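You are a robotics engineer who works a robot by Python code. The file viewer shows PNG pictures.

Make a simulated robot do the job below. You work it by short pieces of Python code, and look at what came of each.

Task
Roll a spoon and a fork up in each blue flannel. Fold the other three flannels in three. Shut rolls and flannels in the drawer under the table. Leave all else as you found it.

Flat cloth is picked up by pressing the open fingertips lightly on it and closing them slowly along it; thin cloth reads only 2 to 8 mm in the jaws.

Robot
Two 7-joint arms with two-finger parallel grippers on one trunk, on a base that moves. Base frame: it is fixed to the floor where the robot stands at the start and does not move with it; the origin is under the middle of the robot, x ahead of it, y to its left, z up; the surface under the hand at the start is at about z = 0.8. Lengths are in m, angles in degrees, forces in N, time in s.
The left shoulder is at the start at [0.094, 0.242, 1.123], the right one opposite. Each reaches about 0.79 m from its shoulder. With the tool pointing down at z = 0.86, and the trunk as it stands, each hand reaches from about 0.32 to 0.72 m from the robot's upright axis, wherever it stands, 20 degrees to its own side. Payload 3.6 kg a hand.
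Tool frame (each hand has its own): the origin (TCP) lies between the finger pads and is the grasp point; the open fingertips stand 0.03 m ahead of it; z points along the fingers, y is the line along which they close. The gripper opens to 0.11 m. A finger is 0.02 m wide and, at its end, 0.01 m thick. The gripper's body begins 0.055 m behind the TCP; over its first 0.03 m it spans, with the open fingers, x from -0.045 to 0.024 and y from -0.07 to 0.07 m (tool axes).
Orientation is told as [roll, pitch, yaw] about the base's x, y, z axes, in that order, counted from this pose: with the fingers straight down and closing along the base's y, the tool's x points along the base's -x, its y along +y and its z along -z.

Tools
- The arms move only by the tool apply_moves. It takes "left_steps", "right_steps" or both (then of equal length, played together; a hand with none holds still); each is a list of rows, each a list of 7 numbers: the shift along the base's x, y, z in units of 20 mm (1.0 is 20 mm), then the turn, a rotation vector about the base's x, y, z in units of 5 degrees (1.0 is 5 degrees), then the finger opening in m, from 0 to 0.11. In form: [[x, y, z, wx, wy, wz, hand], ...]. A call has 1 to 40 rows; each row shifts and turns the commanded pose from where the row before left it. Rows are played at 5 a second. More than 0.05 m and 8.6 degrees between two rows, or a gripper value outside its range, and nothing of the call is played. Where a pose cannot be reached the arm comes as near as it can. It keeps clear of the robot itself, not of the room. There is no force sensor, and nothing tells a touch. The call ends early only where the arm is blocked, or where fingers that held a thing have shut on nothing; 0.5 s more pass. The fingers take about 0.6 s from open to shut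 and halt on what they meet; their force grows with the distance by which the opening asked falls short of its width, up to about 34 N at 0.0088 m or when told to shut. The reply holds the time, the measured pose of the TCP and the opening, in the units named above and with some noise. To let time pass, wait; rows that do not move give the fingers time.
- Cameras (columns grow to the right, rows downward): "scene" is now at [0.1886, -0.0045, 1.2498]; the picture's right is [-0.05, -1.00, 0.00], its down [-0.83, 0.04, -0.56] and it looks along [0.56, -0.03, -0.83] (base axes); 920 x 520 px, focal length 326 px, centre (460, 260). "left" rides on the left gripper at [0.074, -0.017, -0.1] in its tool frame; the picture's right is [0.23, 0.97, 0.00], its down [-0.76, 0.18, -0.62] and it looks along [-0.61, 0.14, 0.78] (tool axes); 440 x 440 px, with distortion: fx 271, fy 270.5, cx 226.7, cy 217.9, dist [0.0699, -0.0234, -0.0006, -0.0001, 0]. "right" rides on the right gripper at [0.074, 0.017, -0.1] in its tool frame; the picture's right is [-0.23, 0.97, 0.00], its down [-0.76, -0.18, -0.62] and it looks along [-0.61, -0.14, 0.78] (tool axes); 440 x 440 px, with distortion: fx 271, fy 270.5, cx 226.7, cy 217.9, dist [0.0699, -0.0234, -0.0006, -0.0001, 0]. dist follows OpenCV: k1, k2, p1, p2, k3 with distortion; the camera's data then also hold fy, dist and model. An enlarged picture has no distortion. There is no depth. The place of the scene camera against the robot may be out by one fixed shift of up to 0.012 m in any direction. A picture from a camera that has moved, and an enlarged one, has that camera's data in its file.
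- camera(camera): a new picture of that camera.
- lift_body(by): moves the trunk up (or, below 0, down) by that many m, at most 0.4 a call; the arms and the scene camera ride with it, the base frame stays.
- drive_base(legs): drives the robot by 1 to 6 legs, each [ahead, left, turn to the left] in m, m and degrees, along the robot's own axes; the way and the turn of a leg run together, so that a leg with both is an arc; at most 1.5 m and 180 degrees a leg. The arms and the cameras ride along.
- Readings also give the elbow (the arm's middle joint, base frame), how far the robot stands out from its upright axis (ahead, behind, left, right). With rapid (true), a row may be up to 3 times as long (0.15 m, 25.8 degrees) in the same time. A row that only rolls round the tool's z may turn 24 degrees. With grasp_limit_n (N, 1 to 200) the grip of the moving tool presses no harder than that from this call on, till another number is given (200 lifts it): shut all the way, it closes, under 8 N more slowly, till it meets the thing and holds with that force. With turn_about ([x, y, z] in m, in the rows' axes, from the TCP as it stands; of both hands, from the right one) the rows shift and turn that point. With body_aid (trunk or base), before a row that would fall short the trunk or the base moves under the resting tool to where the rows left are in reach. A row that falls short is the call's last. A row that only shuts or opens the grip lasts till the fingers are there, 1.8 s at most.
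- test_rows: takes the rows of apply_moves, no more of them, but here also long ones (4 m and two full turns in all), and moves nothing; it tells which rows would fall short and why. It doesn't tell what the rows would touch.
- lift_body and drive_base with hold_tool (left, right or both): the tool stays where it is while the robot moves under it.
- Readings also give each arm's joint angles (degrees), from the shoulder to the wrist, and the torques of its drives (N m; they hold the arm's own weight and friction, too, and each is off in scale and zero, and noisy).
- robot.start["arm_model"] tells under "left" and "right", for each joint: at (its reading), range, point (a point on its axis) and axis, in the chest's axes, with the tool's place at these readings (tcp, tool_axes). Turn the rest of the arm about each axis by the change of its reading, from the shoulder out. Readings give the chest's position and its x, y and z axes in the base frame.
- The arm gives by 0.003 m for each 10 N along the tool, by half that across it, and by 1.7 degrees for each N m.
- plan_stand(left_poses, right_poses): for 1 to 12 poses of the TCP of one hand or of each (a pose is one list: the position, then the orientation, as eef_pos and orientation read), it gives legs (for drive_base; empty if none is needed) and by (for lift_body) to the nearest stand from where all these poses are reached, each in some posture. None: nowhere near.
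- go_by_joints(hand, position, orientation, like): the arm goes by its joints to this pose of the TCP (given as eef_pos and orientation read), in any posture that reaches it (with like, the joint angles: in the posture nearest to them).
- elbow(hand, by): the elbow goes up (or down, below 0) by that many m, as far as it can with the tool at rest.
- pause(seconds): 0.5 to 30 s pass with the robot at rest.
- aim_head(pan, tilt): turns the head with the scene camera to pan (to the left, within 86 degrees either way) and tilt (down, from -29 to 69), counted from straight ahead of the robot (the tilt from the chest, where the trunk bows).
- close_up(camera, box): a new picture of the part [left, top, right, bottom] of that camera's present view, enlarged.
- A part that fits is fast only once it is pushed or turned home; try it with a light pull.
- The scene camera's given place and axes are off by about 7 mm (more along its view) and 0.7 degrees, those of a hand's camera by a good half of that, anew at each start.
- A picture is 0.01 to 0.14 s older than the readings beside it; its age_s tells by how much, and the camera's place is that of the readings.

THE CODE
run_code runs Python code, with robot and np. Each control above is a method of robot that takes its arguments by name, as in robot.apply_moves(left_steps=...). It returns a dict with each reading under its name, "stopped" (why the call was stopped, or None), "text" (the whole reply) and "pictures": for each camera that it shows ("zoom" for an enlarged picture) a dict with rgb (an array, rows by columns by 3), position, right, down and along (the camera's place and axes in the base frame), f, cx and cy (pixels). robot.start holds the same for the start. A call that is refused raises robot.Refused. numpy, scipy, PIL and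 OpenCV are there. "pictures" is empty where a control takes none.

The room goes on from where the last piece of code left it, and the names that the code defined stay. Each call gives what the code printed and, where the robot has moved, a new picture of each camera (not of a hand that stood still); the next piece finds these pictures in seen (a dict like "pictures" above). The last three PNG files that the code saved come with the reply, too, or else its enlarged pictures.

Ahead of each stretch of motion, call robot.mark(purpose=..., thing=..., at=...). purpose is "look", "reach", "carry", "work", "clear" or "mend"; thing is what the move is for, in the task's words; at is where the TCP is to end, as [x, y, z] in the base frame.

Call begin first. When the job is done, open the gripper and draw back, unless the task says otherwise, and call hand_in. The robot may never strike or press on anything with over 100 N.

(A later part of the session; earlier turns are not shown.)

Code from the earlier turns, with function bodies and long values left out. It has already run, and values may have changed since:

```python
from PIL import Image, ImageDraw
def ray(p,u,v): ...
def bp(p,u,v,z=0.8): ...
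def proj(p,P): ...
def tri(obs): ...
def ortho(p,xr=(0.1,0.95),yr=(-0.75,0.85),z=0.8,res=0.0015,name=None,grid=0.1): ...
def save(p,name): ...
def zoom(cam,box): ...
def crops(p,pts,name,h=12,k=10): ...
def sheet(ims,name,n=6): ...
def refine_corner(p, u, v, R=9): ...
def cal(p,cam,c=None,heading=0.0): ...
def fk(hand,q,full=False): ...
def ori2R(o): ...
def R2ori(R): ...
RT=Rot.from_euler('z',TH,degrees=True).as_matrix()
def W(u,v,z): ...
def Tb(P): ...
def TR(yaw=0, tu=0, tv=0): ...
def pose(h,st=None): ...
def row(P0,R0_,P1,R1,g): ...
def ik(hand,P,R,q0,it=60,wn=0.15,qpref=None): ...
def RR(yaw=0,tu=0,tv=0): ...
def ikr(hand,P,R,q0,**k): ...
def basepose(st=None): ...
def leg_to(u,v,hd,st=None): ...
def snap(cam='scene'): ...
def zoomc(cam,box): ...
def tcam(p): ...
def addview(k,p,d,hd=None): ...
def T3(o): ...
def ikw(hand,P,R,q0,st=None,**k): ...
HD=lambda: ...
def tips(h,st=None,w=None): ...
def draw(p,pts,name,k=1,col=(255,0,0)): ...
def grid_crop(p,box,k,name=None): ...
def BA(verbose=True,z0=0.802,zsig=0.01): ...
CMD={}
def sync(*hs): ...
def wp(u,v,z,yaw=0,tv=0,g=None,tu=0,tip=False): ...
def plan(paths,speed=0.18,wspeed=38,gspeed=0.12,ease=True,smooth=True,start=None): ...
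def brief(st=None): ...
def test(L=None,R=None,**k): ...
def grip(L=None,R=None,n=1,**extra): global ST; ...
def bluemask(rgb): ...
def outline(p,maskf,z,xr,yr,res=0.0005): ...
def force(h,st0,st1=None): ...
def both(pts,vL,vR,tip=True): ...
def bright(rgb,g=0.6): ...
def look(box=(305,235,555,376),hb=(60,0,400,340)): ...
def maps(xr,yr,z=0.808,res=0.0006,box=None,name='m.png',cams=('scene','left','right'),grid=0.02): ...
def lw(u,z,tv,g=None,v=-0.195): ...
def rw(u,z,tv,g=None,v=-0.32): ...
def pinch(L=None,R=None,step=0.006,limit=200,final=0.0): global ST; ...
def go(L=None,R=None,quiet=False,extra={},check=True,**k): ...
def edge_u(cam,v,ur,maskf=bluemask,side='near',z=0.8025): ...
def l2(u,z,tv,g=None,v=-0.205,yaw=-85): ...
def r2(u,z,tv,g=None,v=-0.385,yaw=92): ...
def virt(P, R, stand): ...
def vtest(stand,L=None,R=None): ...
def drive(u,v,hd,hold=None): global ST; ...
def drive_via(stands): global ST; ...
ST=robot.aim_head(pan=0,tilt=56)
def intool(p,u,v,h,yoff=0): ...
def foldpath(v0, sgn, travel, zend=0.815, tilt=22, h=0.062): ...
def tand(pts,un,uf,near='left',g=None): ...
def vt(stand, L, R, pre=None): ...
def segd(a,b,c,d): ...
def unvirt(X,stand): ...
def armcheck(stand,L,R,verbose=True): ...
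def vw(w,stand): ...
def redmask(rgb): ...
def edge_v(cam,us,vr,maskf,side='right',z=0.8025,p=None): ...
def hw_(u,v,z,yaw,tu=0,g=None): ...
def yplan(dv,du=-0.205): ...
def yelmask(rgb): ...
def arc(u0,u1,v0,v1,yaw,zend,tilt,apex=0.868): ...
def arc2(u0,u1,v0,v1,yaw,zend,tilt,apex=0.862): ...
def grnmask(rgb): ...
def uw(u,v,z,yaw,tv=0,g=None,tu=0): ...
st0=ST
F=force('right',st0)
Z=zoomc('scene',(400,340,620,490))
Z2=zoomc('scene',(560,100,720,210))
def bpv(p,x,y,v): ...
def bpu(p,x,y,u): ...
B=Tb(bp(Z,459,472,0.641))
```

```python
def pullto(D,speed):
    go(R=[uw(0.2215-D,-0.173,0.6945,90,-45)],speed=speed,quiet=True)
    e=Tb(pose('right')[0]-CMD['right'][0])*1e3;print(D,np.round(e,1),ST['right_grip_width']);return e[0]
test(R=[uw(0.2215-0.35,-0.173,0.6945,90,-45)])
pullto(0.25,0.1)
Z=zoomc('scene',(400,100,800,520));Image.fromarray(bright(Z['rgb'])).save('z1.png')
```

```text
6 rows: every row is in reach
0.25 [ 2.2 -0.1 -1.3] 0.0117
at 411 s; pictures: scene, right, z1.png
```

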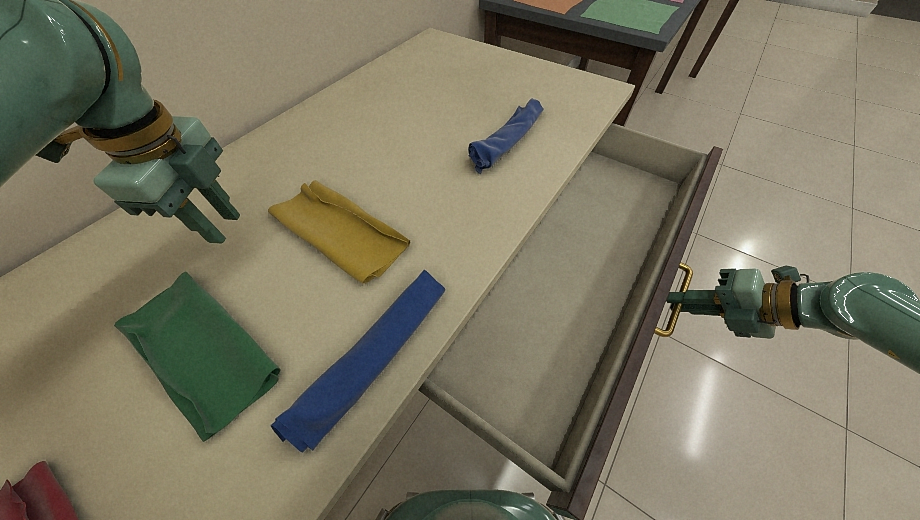

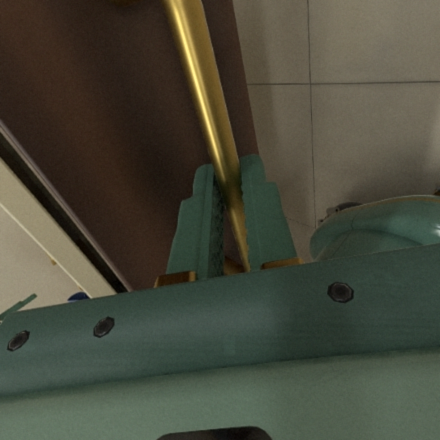

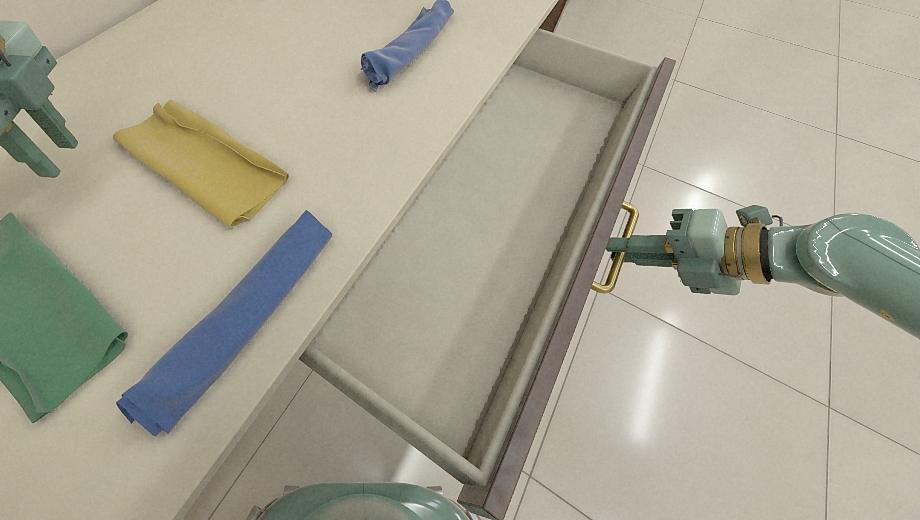

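```python
for D in(0.272,0.294,0.316,0.338):
    e=pullto(D,0.055)
    if e>4.5: break
print(force('right',st0))
```

```text
0.272 [ 2.2  0.3 -1.2] 0.0117
0.294 [ 2.5  0.4 -1.3] 0.0117
0.316 [ 1.8  0.5 -1.5] 0.0117
0.338 [ 2.3  0.6 -1.4] 0.0117
[ 11.5   1.7 -13.7]
at 414 s; pictures: scene, right
```

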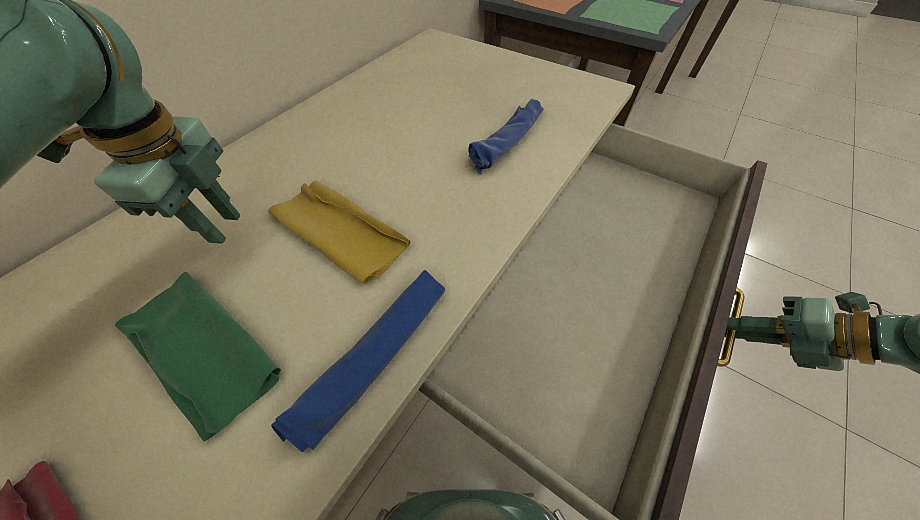

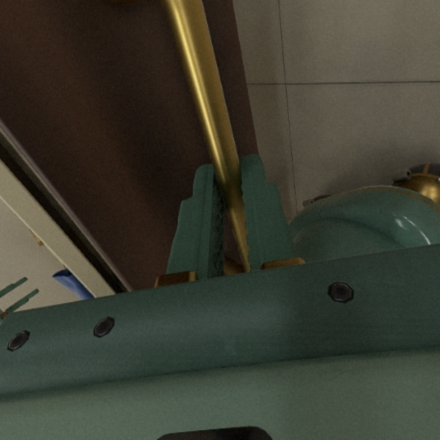

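```python
def vt2(stand,L,R):
    a={}
    for h,p in(('left',L),('right',R)):
        P0,R0_,g=CMD[h];rows=[]
        for P,Rm,gg in p:
            P,Rm=virt(P,Rm,stand);rows.append([float(t) for t in row(P0,R0_,P,Rm,0.026)]);P0,R0_=P,Rm
        a[h+'_steps']=rows
    t=robot.test_rows(**a)['text'];print(np.round(stand,3),t[:600]);return t
cur=basepose()
L0=[uw(0.58,0.16,0.89,-210),uw(0.62,0.09,0.86,-270)];R0=[uw(-0.1,-0.1,0.88,90,-20),uw(0.40,0.097,0.86,90)]
Lp=L0+[uw(0.625,0.088,0.8,-270,5),uw(0.6,0.088,0.9,-270),uw(0.33,0.12,0.92,-225),uw(0.11,0.10,0.88,-180),uw(0.11,0.11,0.675,-180)]
Rp=R0+[uw(0.405,0.097,0.8,90,-5),uw(0.41,0.097,0.9,90),uw(0.2,-0.02,0.92,135),uw(0.11,-0.09,0.88,180),uw(0.11,-0.11,0.675,180)]
vt2(cur,Lp,Rp)
for hd in(-55,-65,-75):
    S_=(0.0,0.44,hd);q=lambda w:(lambda PR:(PR[0],PR[1],None))(virt(w[0],w[1],S_))
    a0=[virt(*w[:2],cur)+(None,) for w in L0];b0=[virt(*w[:2],cur)+(None,) for w in R0]
    Lq=a0+[q(w) for w in[uw(0.0,0.10,0.88,-180),uw(0.0,0.11,0.675,-180)]];Rq=b0+[q(w) for w in[uw(0.0,-0.09,0.88,180),uw(0.0,-0.11,0.675,180)]]
    print('front row',hd,end=' ');vt2(cur,Lq,Rq)
```

```text
[  0.001   0.439 -55.4  ] every row is in reach
front row -55 [  0.001   0.439 -55.4  ] left hand would fall short: row 3, 4 (row 3: joint 2 at its end (1 is at the shoulder); short by 0.008 m and 1.0 degrees; another posture of the arm reaches the last pose; with body_aid the robot looks for a place from which the rows are in reach)
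front row -65 [  0.001   0.439 -55.4  ] every row is in reach
front row -75 [  0.001   0.439 -55.4  ] right hand would fall short: row 4 (row 4: joint 7 at its end (1 is at the shoulder); short by 0.005 m and 0.0 degrees; another posture of the arm reaches the last pose; with body_aid the robot looks for a place from which the rows are in reach)
at 414 s; pictures: scene
```

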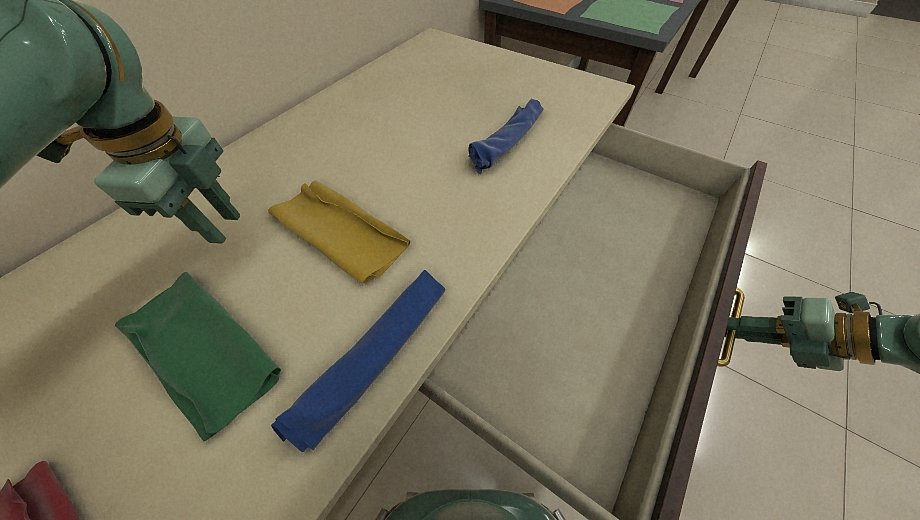

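```python
maps((0.36,0.68),(0.0,0.19),z=0.808,res=0.0006,cams=('scene',),name='m0.png')
robot.mark(purpose='clear',thing='drawer',at=W(-0.17,-0.173,0.76).tolist())
grip(R=0.03)
robot.mark(purpose='reach',thing='yellow flannel',at=W(0.515,0.092,0.83).tolist())
Rp=[uw(-0.148,-0.173,0.726,90,-45,0.032),uw(-0.15,-0.16,0.80,90,-33,0.036),uw(-0.02,-0.11,0.88,90,-15,0.038),uw(0.25,0.02,0.895,90,-6,0.038),uw(0.405,0.097,0.845,90,-4,0.038)]
Lp=[uw(0.556,0.21,0.90,-155,0,0.03),uw(0.565,0.195,0.90,-170,0,0.032),uw(0.585,0.165,0.895,-198,0,0.036),uw(0.61,0.12,0.88,-240,2,0.038),uw(0.622,0.088,0.845,-270,4,0.038)]
go(L=Lp,R=Rp,speed=[0.1,0.18,0.25,0.25,0.2],wspeed=42)
maps((0.36,0.68),(0.0,0.19),z=0.806,res=0.0006)
Z,b,a=look(box=(230,140,470,310))
```

```text
t=415.2 stopped=None
 L tcp[0.553, 0.2149, 0.9297] err[-0.1, 0.0, -0.3]mm 0.1deg w=0.0304 q=[69, 55, -46, 105, 130, -140, 0] tq=[12.73, 3.84, 6.63, 1.75, 0.01, -0.12, -0.16]
 R tcp[-0.1371, -0.1739, 0.716] err[0.7, -0.9, 0.3]mm 0.1deg w=0.0297 q=[0, 62, -7, 80, 132, -64, -160] tq=[4.65, 11.0, 6.16, 2.77, 0.47, 0.25, 0.03]
Traceback (most recent call last):
  File "code193", line 7, in <module>
    go(L=Lp,R=Rp,speed=[0.1,0.18,0.25,0.25,0.2],wspeed=42)
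    ~~^^^^^^^^^^^^^^^^^^^^^^^^^^^^^^^^^^^^^^^^^^^^^^^^^^^^
  File "code59", line 7, in go
    if 'every row is in reach' not in t: raise RuntimeError(t)
                                         ^^^^^^^^^^^^^^^^^^^^^
RuntimeError: right hand would fall short: row 17, 18, 19, 20, 21, 22, 23, 24 (row 17: joint 1, 2 at its end (1 is at the shoulder); short by 0.037 m and 1.0 degrees; another posture of the arm reaches the last pose; with body_aid the robot looks for a place from which the rows are in reach)
at 415 s; pictures: scene, right, m0.png
```

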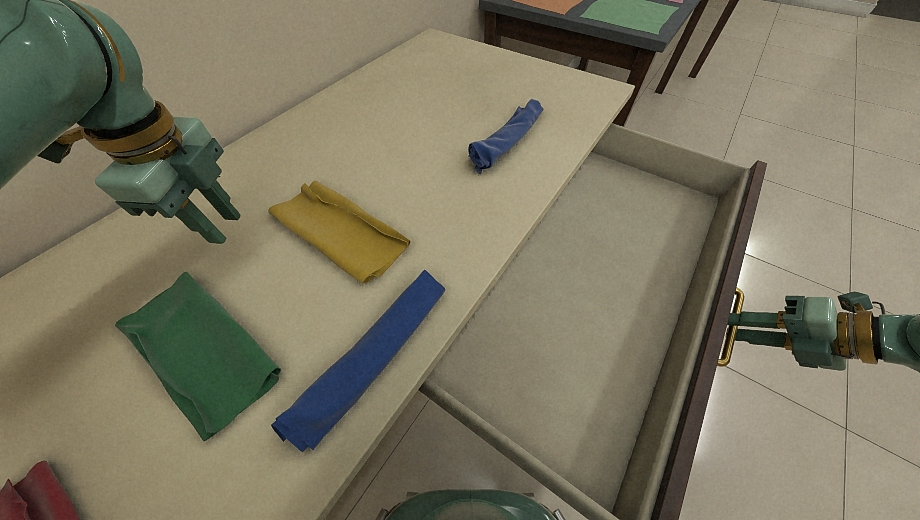

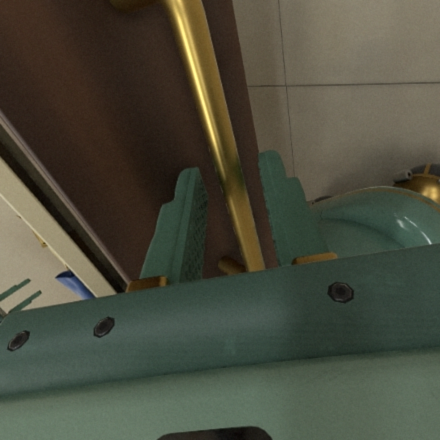

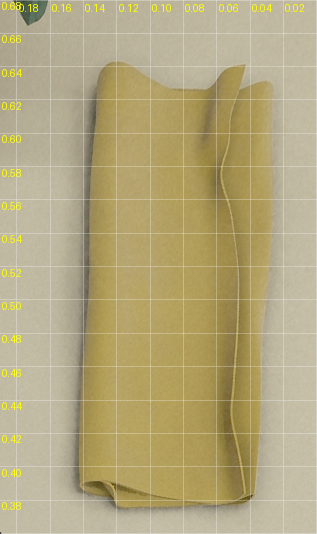

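```python
def tr(Lp,Rp,**k):
    rows,_=plan({h:p for h,p in(('left',Lp),('right',Rp)) if p},**k)
    t=robot.test_rows(**{h+'_steps':r[:40] for h,r in rows.items()})['text'];return t
end=uw(0.405,0.097,0.845,90,-4,0.038);r0=uw(-0.148,-0.173,0.726,90,-45,0.032)
opts={'a':[r0,uw(-0.14,-0.175,0.80,90,-42,0.036),uw(0.0,-0.17,0.87,90,-35,0.038),uw(0.25,-0.04,0.895,90,-15,0.038),end],
'b':[r0,uw(-0.15,-0.19,0.80,90,-30,0.036),uw(-0.02,-0.2,0.88,90,-10,0.038),uw(0.25,-0.06,0.895,90,-4,0.038),end],
'c':[r0,uw(-0.14,-0.175,0.81,90,-45,0.036),uw(0.05,-0.15,0.87,90,-45,0.038),uw(0.27,-0.02,0.895,90,-25,0.038),end],
'd':[r0,uw(-0.15,-0.16,0.80,80,-33,0.036),uw(-0.02,-0.11,0.88,65,-15,0.038),uw(0.25,0.02,0.895,75,-6,0.038),end]}
for k,Rp in opts.items(): print(k,tr(Lp,Rp,speed=[0.1,0.18,0.25,0.25,0.2],wspeed=42)[:200])
print(np.round(Tb(ST['right_elbow']),3))
```

```text
a right hand would fall short: row 16, 17, 18, 19, 20, 21, 22, 23 (row 16: joint 1, 2 at its end (1 is at the shoulder); short by 0.017 m and 1.0 degrees; another posture of the arm reaches the last pos
b right hand would fall short: row 16, 17, 18, 19, 20, 21, 22, 23, 24, 25 (row 16: joint 1, 2 at its end (1 is at the shoulder); short by 0.013 m and 0.0 degrees; another posture of the arm reaches the 
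c every row is in reach
d right hand would fall short: row 17, 18, 19, 20, 21, 22, 23, 24 (row 17: joint 1, 2 at its end (1 is at the shoulder); short by 0.036 m and 2.0 degrees; another posture of the arm reaches the last pos
[-0.374  0.068  0.973]
at 415 s; pictures: scene
```

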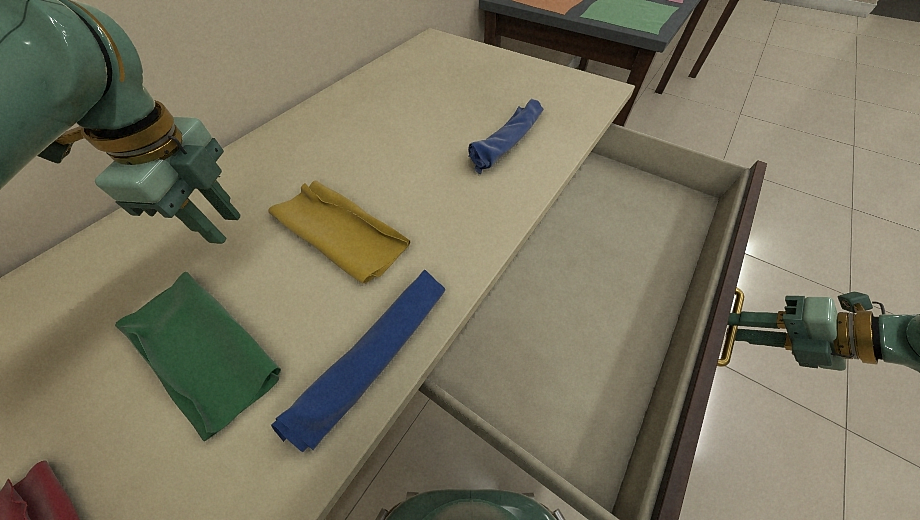

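```python
go(L=Lp,R=opts['c'],speed=[0.1,0.18,0.25,0.25,0.2],wspeed=42)
print(np.round(Tb(ST['right_elbow']),3),np.round(Tb(ST['left_elbow']),3))
maps((0.36,0.68),(0.0,0.19),z=0.806,res=0.0006)
Z,b,a=look(box=(230,140,470,310))
```

```text
t=420.8 stopped=None
 L tcp[0.6245, 0.0884, 0.8749] err[0.4, 0.4, -0.0]mm 0.5deg w=0.0363 q=[75, 24, -33, 52, 96, -136, -154] tq=[17.17, 1.86, 3.5, 4.81, 0.06, -0.04, -0.12]
 R tcp[0.4037, 0.097, 0.8743] err[0.8, -0.0, -0.6]mm 0.2deg w=0.0386 q=[84, -16, -75, 58, 101, -114, -38] tq=[13.65, -2.75, 5.42, 3.13, -0.13, 0.08, 0.07]
[0.105 0.055 1.042] [0.497 0.335 1.013]
at 421 s; pictures: scene, right, left, m.png, z1.png, z2.png
```

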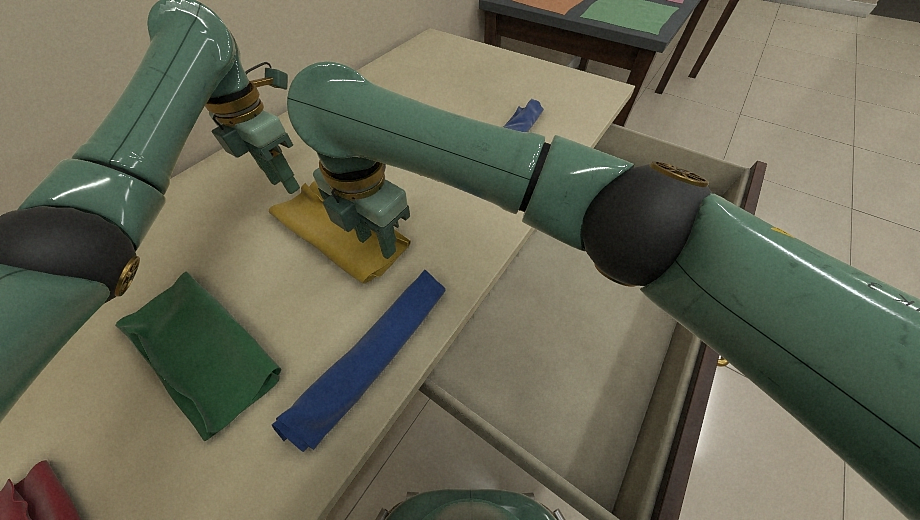

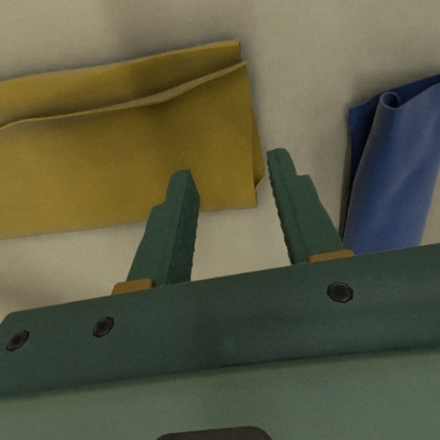

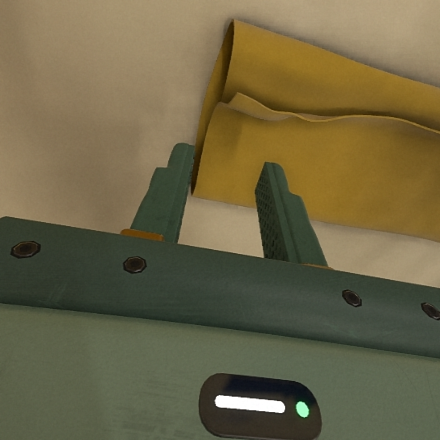

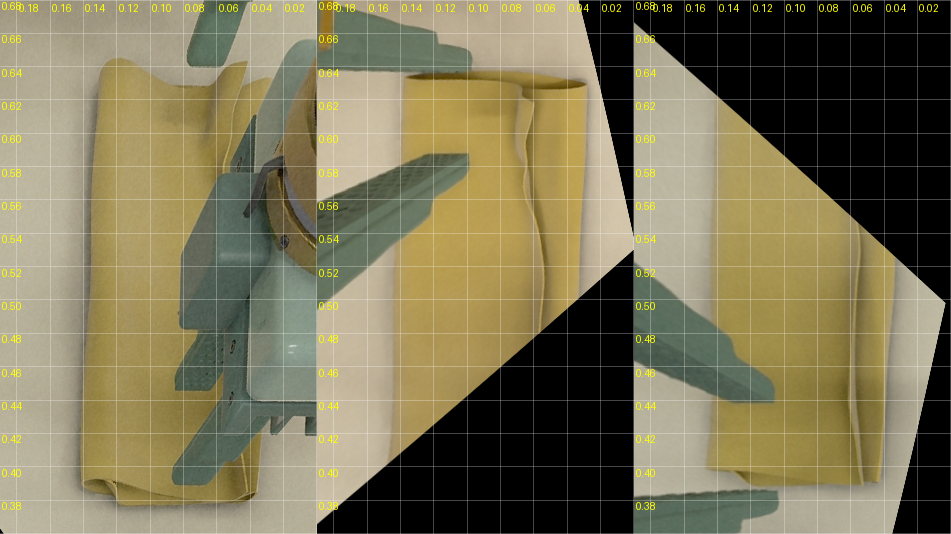

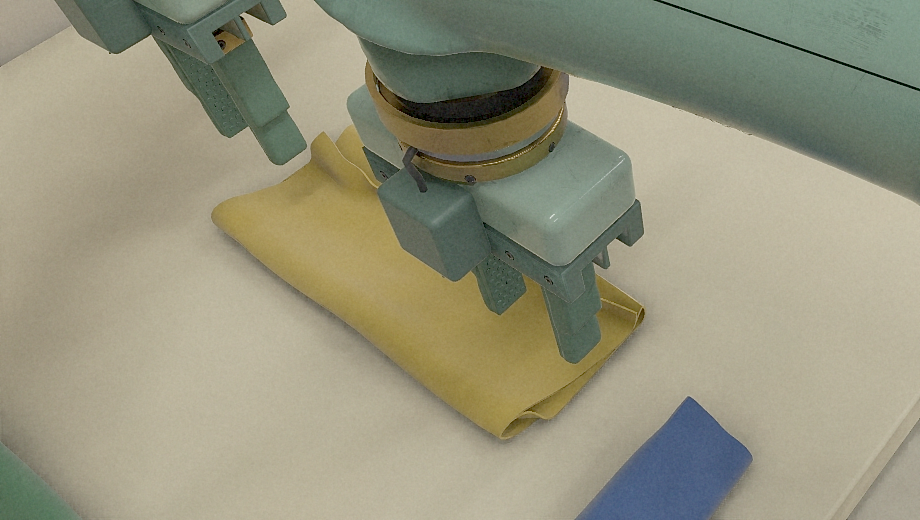

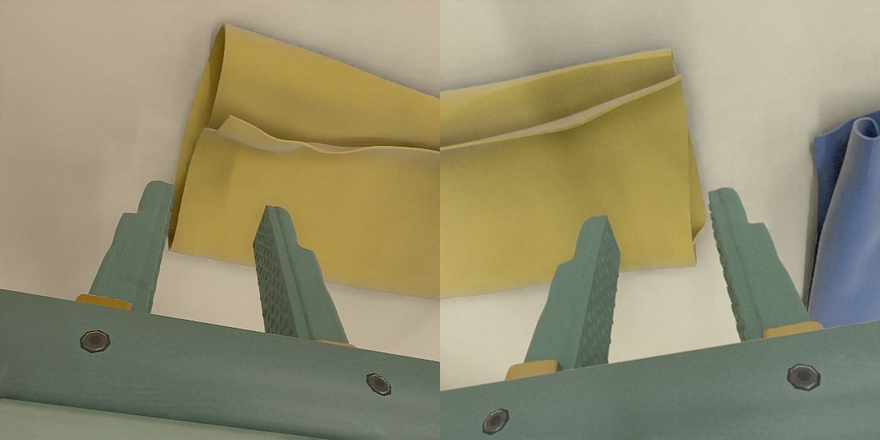

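```python
go(L=[uw(0.6205,0.088,0.82,-270,3,0.038)],R=[uw(0.4045,0.095,0.82,90,-3,0.038)],speed=0.08,quiet=True)
st0=ST
go(L=[uw(0.6205,0.088,0.8005,-270,3)],R=[uw(0.4045,0.095,0.8005,90,-3)],speed=0.04)
print(force('left',st0),force('right',st0))
Z,b,a=look(box=(230,140,470,310),hb=(110,30,350,270))
```

```text
t=423.2 stopped=None
 L tcp[0.6225, 0.0886, 0.8317] err[0.5, 0.6, 1.2]mm 0.3deg w=0.0363 q=[71, 23, -34, 51, 88, -126, -160] tq=[15.3, 1.86, 3.03, 4.29, 0.08, -0.04, -0.14]
 R tcp[0.404, 0.0945, 0.8323] err[1.1, -0.5, 1.8]mm 0.2deg w=0.0386 q=[80, -17, -76, 53, 95, -109, -44] tq=[11.63, -3.57, 3.6, 3.02, 0.25, 0.08, 0.11]
[-0.3  0.9  3.5] [ 0.5 -1.7  5.3]
at 423 s; pictures: scene, right, left, z1.png, z2.png
```

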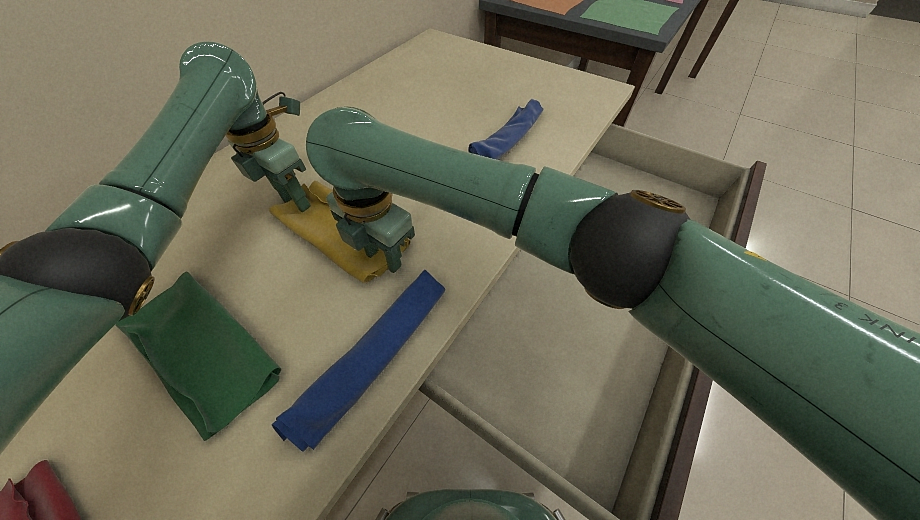

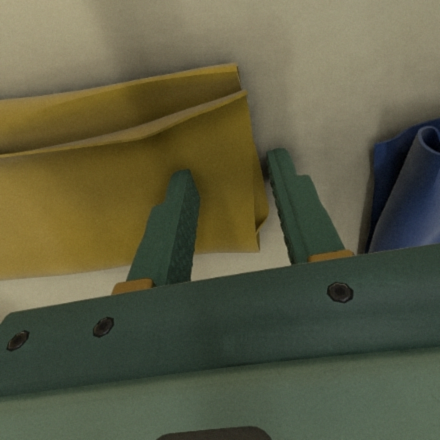

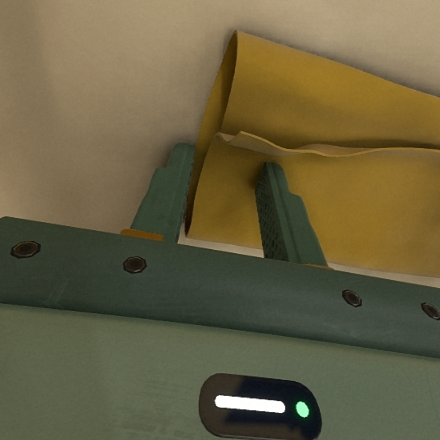

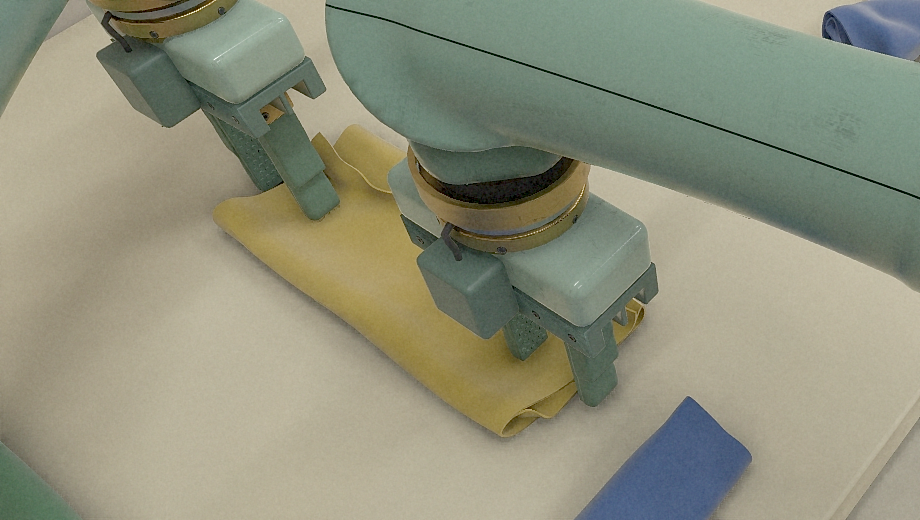

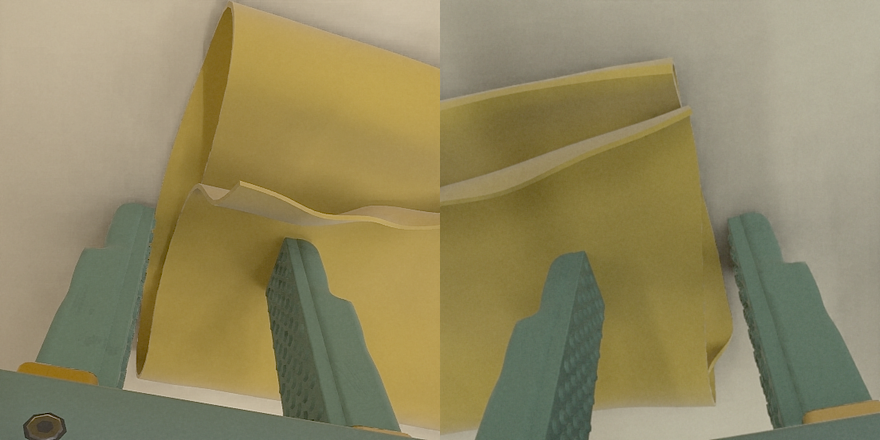

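```python
go(L=[uw(0.6205,0.088,0.7998,-270,2)],R=[uw(0.4045,0.095,0.8,90,-2)],speed=0.04,quiet=True)
pinch(L=(-0.0145,0,0),R=(0.0155,0,0),step=0.007)
Z,b,a=look(box=(230,140,470,310),hb=(110,30,350,270))
```

```text
t=425.1 stopped=None
 L tcp[0.6068, 0.0872, 0.8337] err[-0.3, -0.8, 3.9]mm 0.3deg w=0.0046 q=[69, 24, -34, 57, 90, -129, -155] tq=[12.74, 2.47, 2.73, 2.91, -0.1, -0.3, -0.15]
 R tcp[0.4189, 0.0944, 0.8331] err[-0.1, -0.6, 3.1]mm 0.2deg w=0.009 q=[82, -23, -75, 41, 95, -107, -50] tq=[11.97, -3.26, 2.87, 2.6, -0.12, 0.27, 0.03]
at 425 s; pictures: scene, right, left, z1.png, z2.png
```

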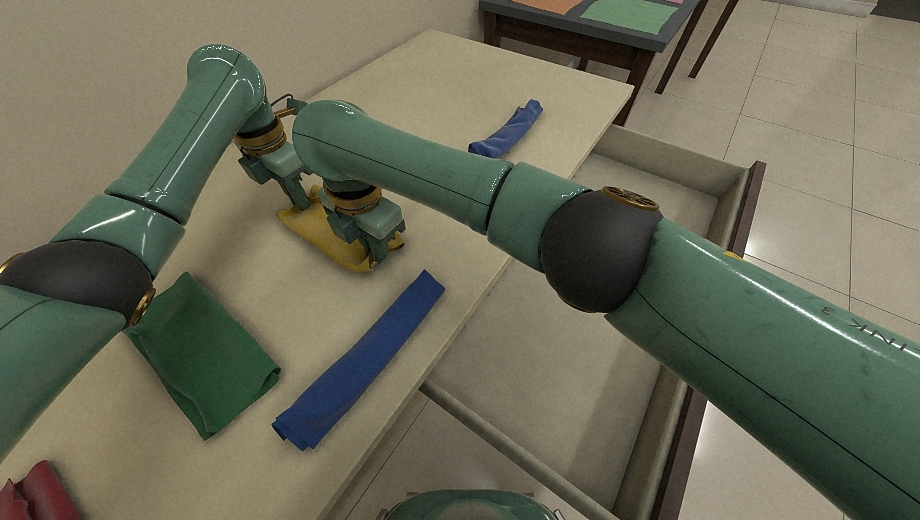

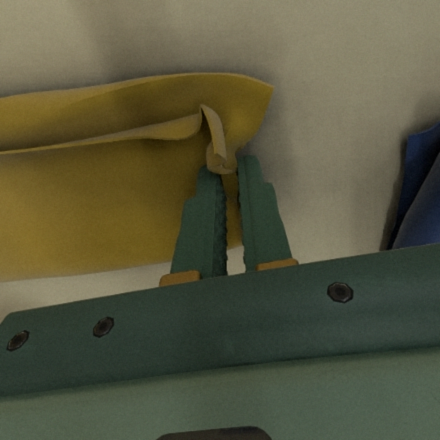

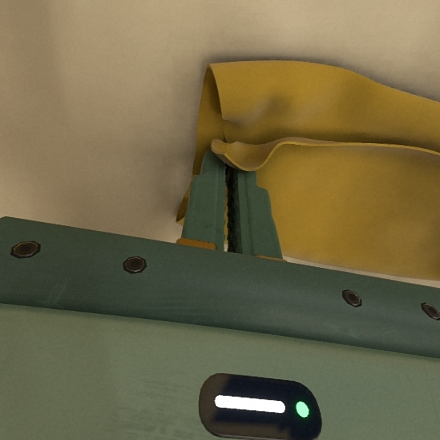

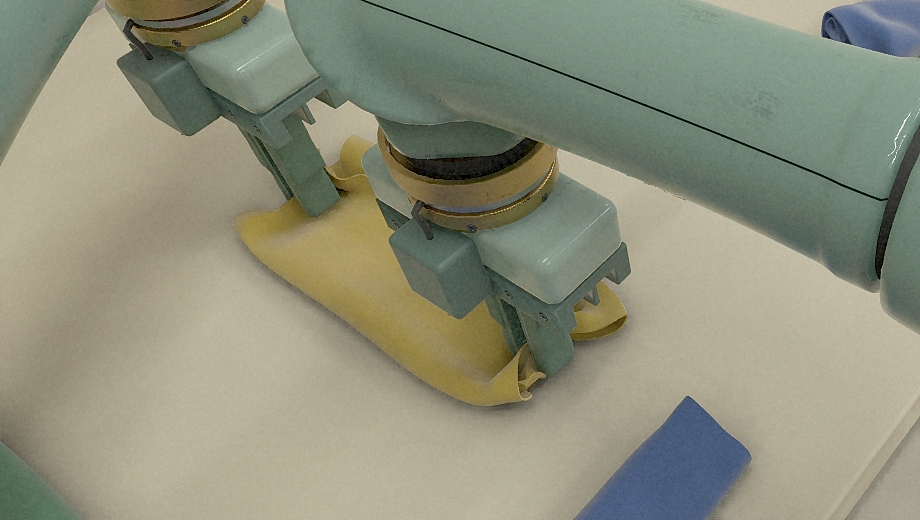

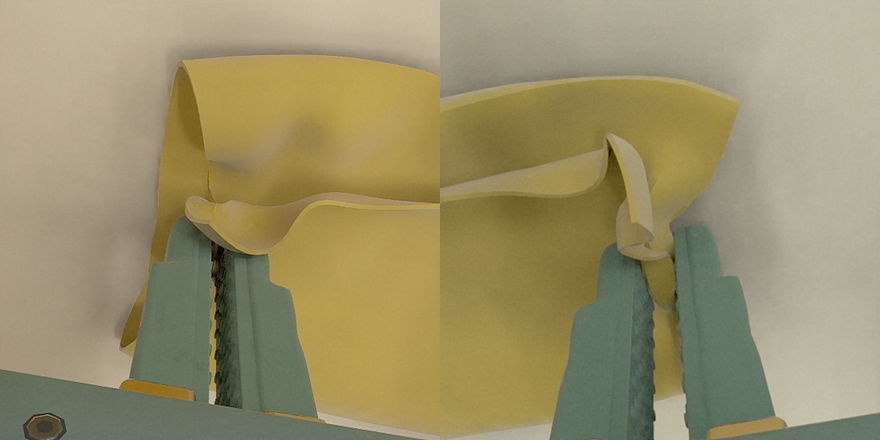

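```python
robot.mark(purpose='carry',thing='yellow flannel',at=W(0.11,0.0,0.705).tolist())
go(L=[uw(0.603,0.088,0.83,-270,1),uw(0.595,0.088,0.875,-270,0)],R=[uw(0.418,0.095,0.83,90,-1),uw(0.413,0.095,0.875,90,0)],speed=0.07)
Z,b,a=look(box=(220,120,480,310),hb=(60,0,400,340))
```

```text
t=427.2 stopped=None
 L tcp[0.5951, 0.0888, 0.9053] err[0.1, 0.8, 0.3]mm 0.1deg w=0.0023 q=[74, 27, -38, 67, 107, -144, -137] tq=[16.72, 1.58, 4.66, 3.81, -0.01, -0.1, -0.17]
 R tcp[0.4145, 0.0938, 0.9048] err[1.5, -1.2, -0.2]mm 0.1deg w=0.0076 q=[88, -22, -71, 46, 106, -121, -40] tq=[13.71, -2.85, 4.45, 2.79, 0.07, -0.1, 0.05]
at 427 s; pictures: scene, right, left, z1.png, z2.png
```

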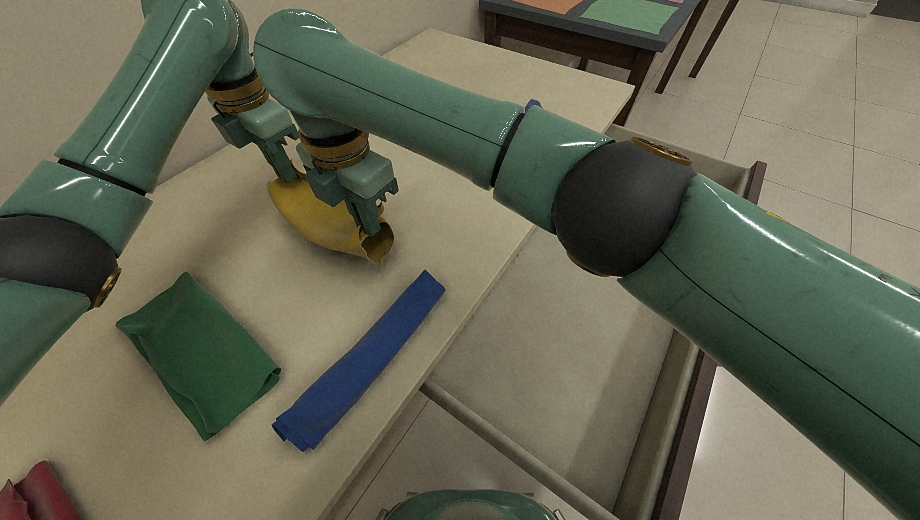

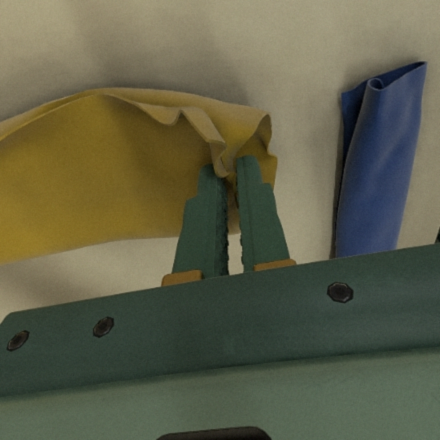

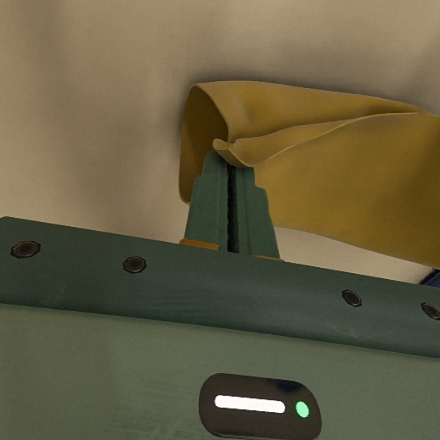

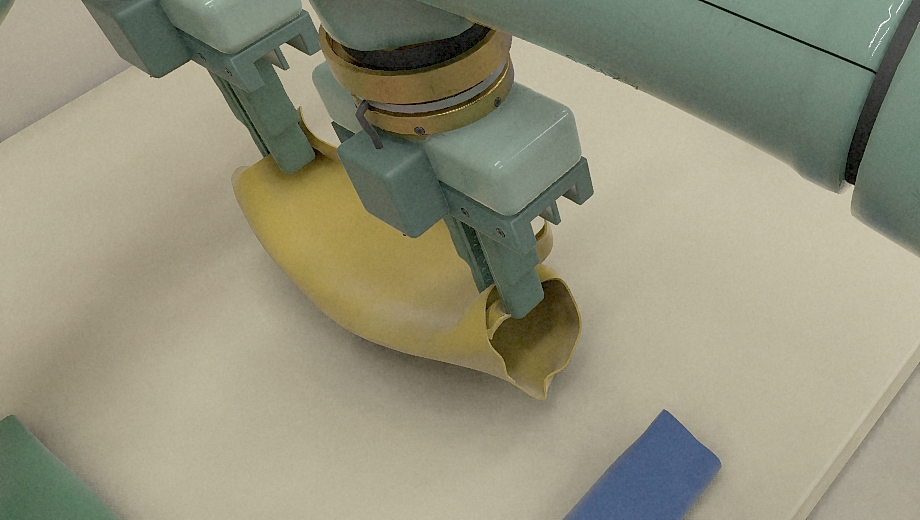

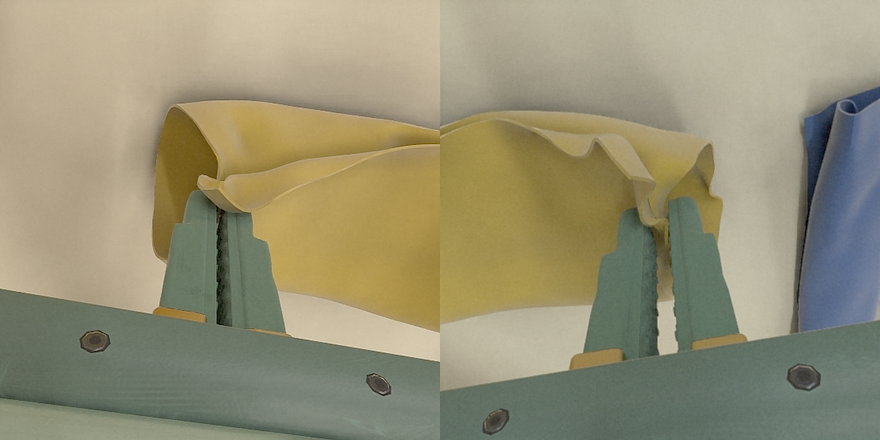

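```python
def pair(cu,cv,z,th,half,yl,yr,g=None,tv=0):
    d=half*np.array([np.cos(np.radians(th)),np.sin(np.radians(th))])
    return uw(cu+d[0],cv+d[1],z,yl+th,tv,g),uw(cu-d[0],cv-d[1],z,yr+th,tv,g)
way=[(0.485,0.08,0.925,2),(0.40,0.04,0.94,20),(0.26,0.0,0.94,55),(0.14,-0.012,0.915,84),(0.11,-0.012,0.85,90),(0.11,-0.012,0.765,90)]
PP=[pair(cu,cv,z,th,0.091,-270,90) for cu,cv,z,th in way]
L=[p[0] for p in PP];R=[p[1] for p in PP]
t=test(L=L,R=R,speed=0.15,wspeed=30)
o=armcheck(basepose(),L,R)
if 'every row is in reach' in t:
    go(L=L,R=R,speed=[0.12,0.15,0.17,0.15,0.12,0.1],wspeed=30)
    print(np.round(Tb(ST['right_elbow']),3),np.round(Tb(ST['left_elbow']),3))
    Z,b,a=look(box=(400,200,720,470))
```

```text
24 rows: every row is in reach
elbL [0.53 0.36 1.09] elbR [0.11 0.04 1.12] d 0.181 (np.int64(1), np.int64(1)) [  92   35  -68   70  123 -129 -134] [ 100  -14  -82   55  123 -118  -39]
elbL [0.53 0.36 1.13] elbR [ 0.03 -0.04  1.13] d 0.182 (np.int64(1), np.int64(1)) [ 102   34  -84   83  130 -119 -105] [ 103    6  -84   76  129 -118  -55]
elbL [0.49 0.3  1.17] elbR [-0.08 -0.08  1.13] d 0.182 (np.int64(1), np.int64(1)) [ 110   21  -94  101  132 -107  -47] [ 103   28  -85   91  131 -118  -98]
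elbL [0.4  0.22 1.17] elbR [-0.16 -0.09  1.1 ] d 0.182 (np.int64(1), np.int64(1)) [ 111   -1  -96  100  128 -100    0] [  97   42  -81  101  127 -119 -131]
elbL [0.37 0.21 1.1 ] elbR [-0.18 -0.08  1.05] d 0.182 (np.int64(1), np.int64(1)) [  99   -8  -97   96  117 -101   11] [  83   44  -74  103  116 -117 -140]
elbL [0.36 0.22 1.02] elbR [-0.18 -0.06  0.99] d 0.18 (np.int64(1), np.int64(1)) [  83   -7  -98   91  103 -103    8] [  68   41  -69   98  101 -111 -147]
t=433.1 stopped=None
 L tcp[0.1094, 0.079, 0.7948] err[-0.6, 0.0, -0.2]mm 0.3deg w=0.0023 q=[86, -8, -101, 91, 104, -98, 7] tq=[12.87, -3.68, 6.8, 1.61, 0.09, -0.04, -0.09]
 R tcp[0.1105, -0.1041, 0.7945] err[0.5, -1.1, -0.5]mm 0.2deg w=0.003 q=[55, 35, -49, 98, 100, -129, -144] tq=[12.78, 2.5, 5.56, 4.01, 0.06, -0.09, -0.01]
[-0.165 -0.031  0.939] [0.36  0.216 1.034]
at 433 s; pictures: scene, right, left, z1.png, z2.png
```

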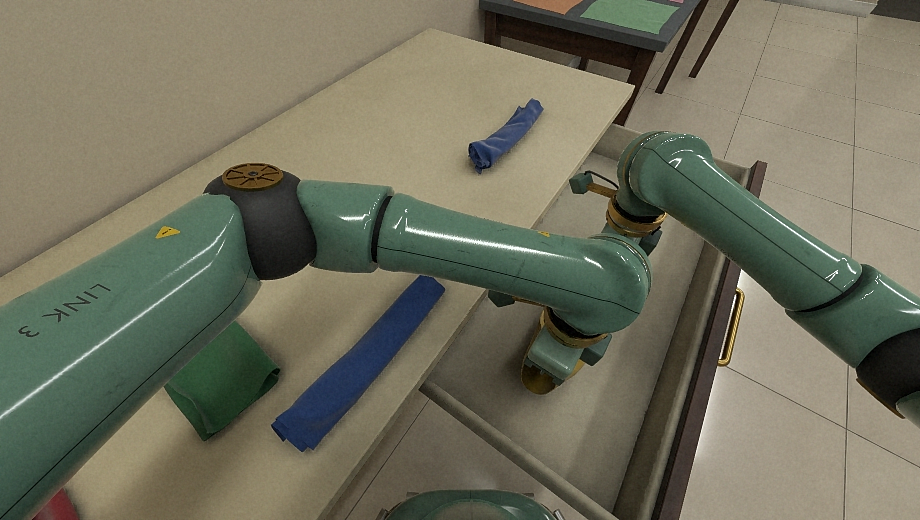

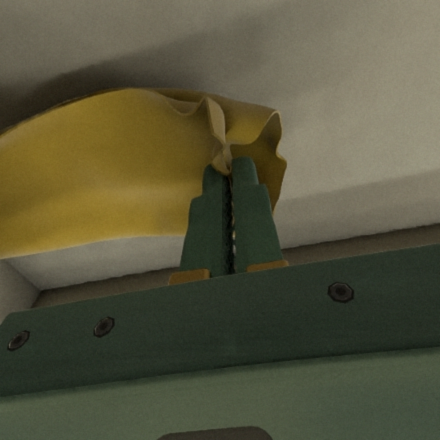

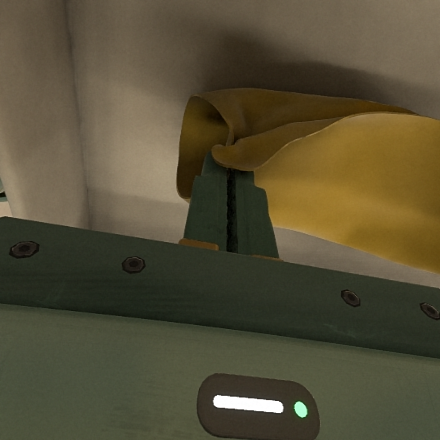

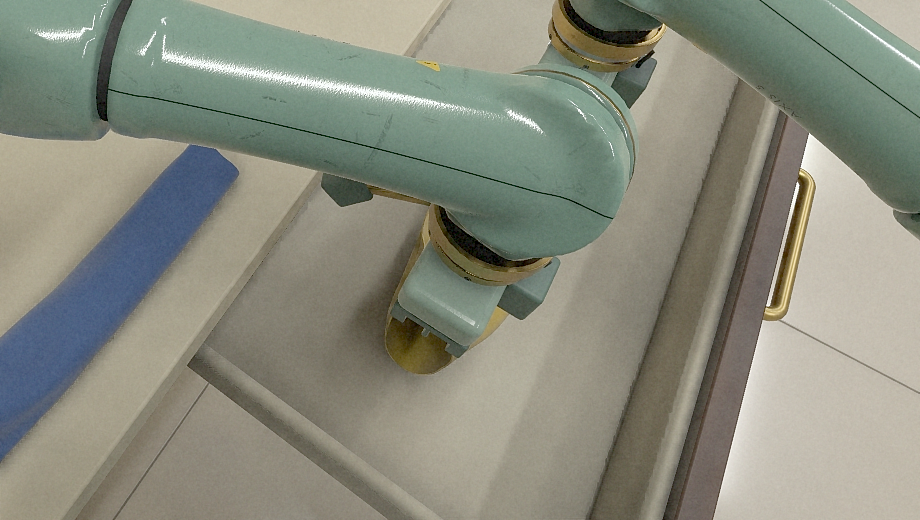

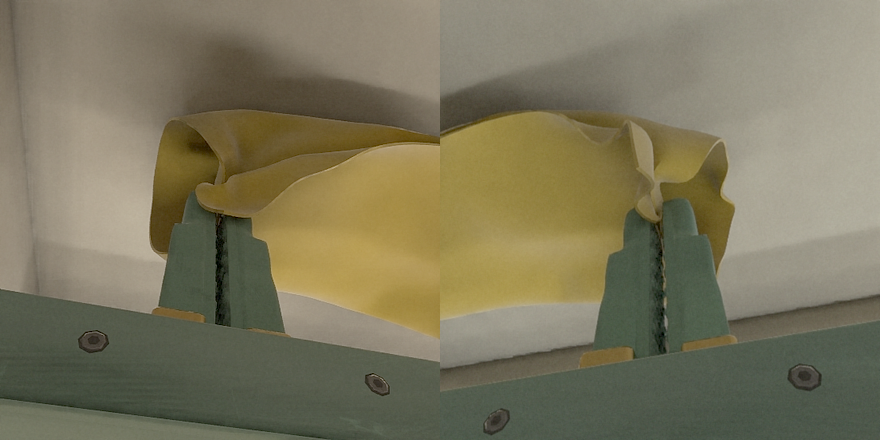

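```python
PP=[pair(0.11,-0.012,z,90,h,-270,90) for z,h in((0.725,0.092),(0.688,0.094))]
st0=ST
go(L=[p[0] for p in PP],R=[p[1] for p in PP],speed=0.06)
print(force('left',st0),force('right',st0))
Z,b,a=look(box=(430,200,720,440))
```

```text
t=435.0 stopped=None
 L tcp[0.1089, 0.0825, 0.718] err[-1.1, 0.5, 0.0]mm 0.2deg w=0.0023 q=[76, -8, -105, 83, 93, -92, 1] tq=[11.81, -4.51, 6.37, 2.45, -0.05, -0.05, -0.13]
 R tcp[0.1108, -0.1069, 0.7177] err[0.8, -0.9, -0.3]mm 0.1deg w=0.003 q=[47, 30, -46, 89, 83, -117, -158] tq=[11.25, 2.21, 4.88, 4.81, -0.1, 0.05, -0.07]
[0.5 0.2 1.2] [-1.1  0.5  2.2]
at 435 s; pictures: scene, right, left, z1.png, z2.png
```

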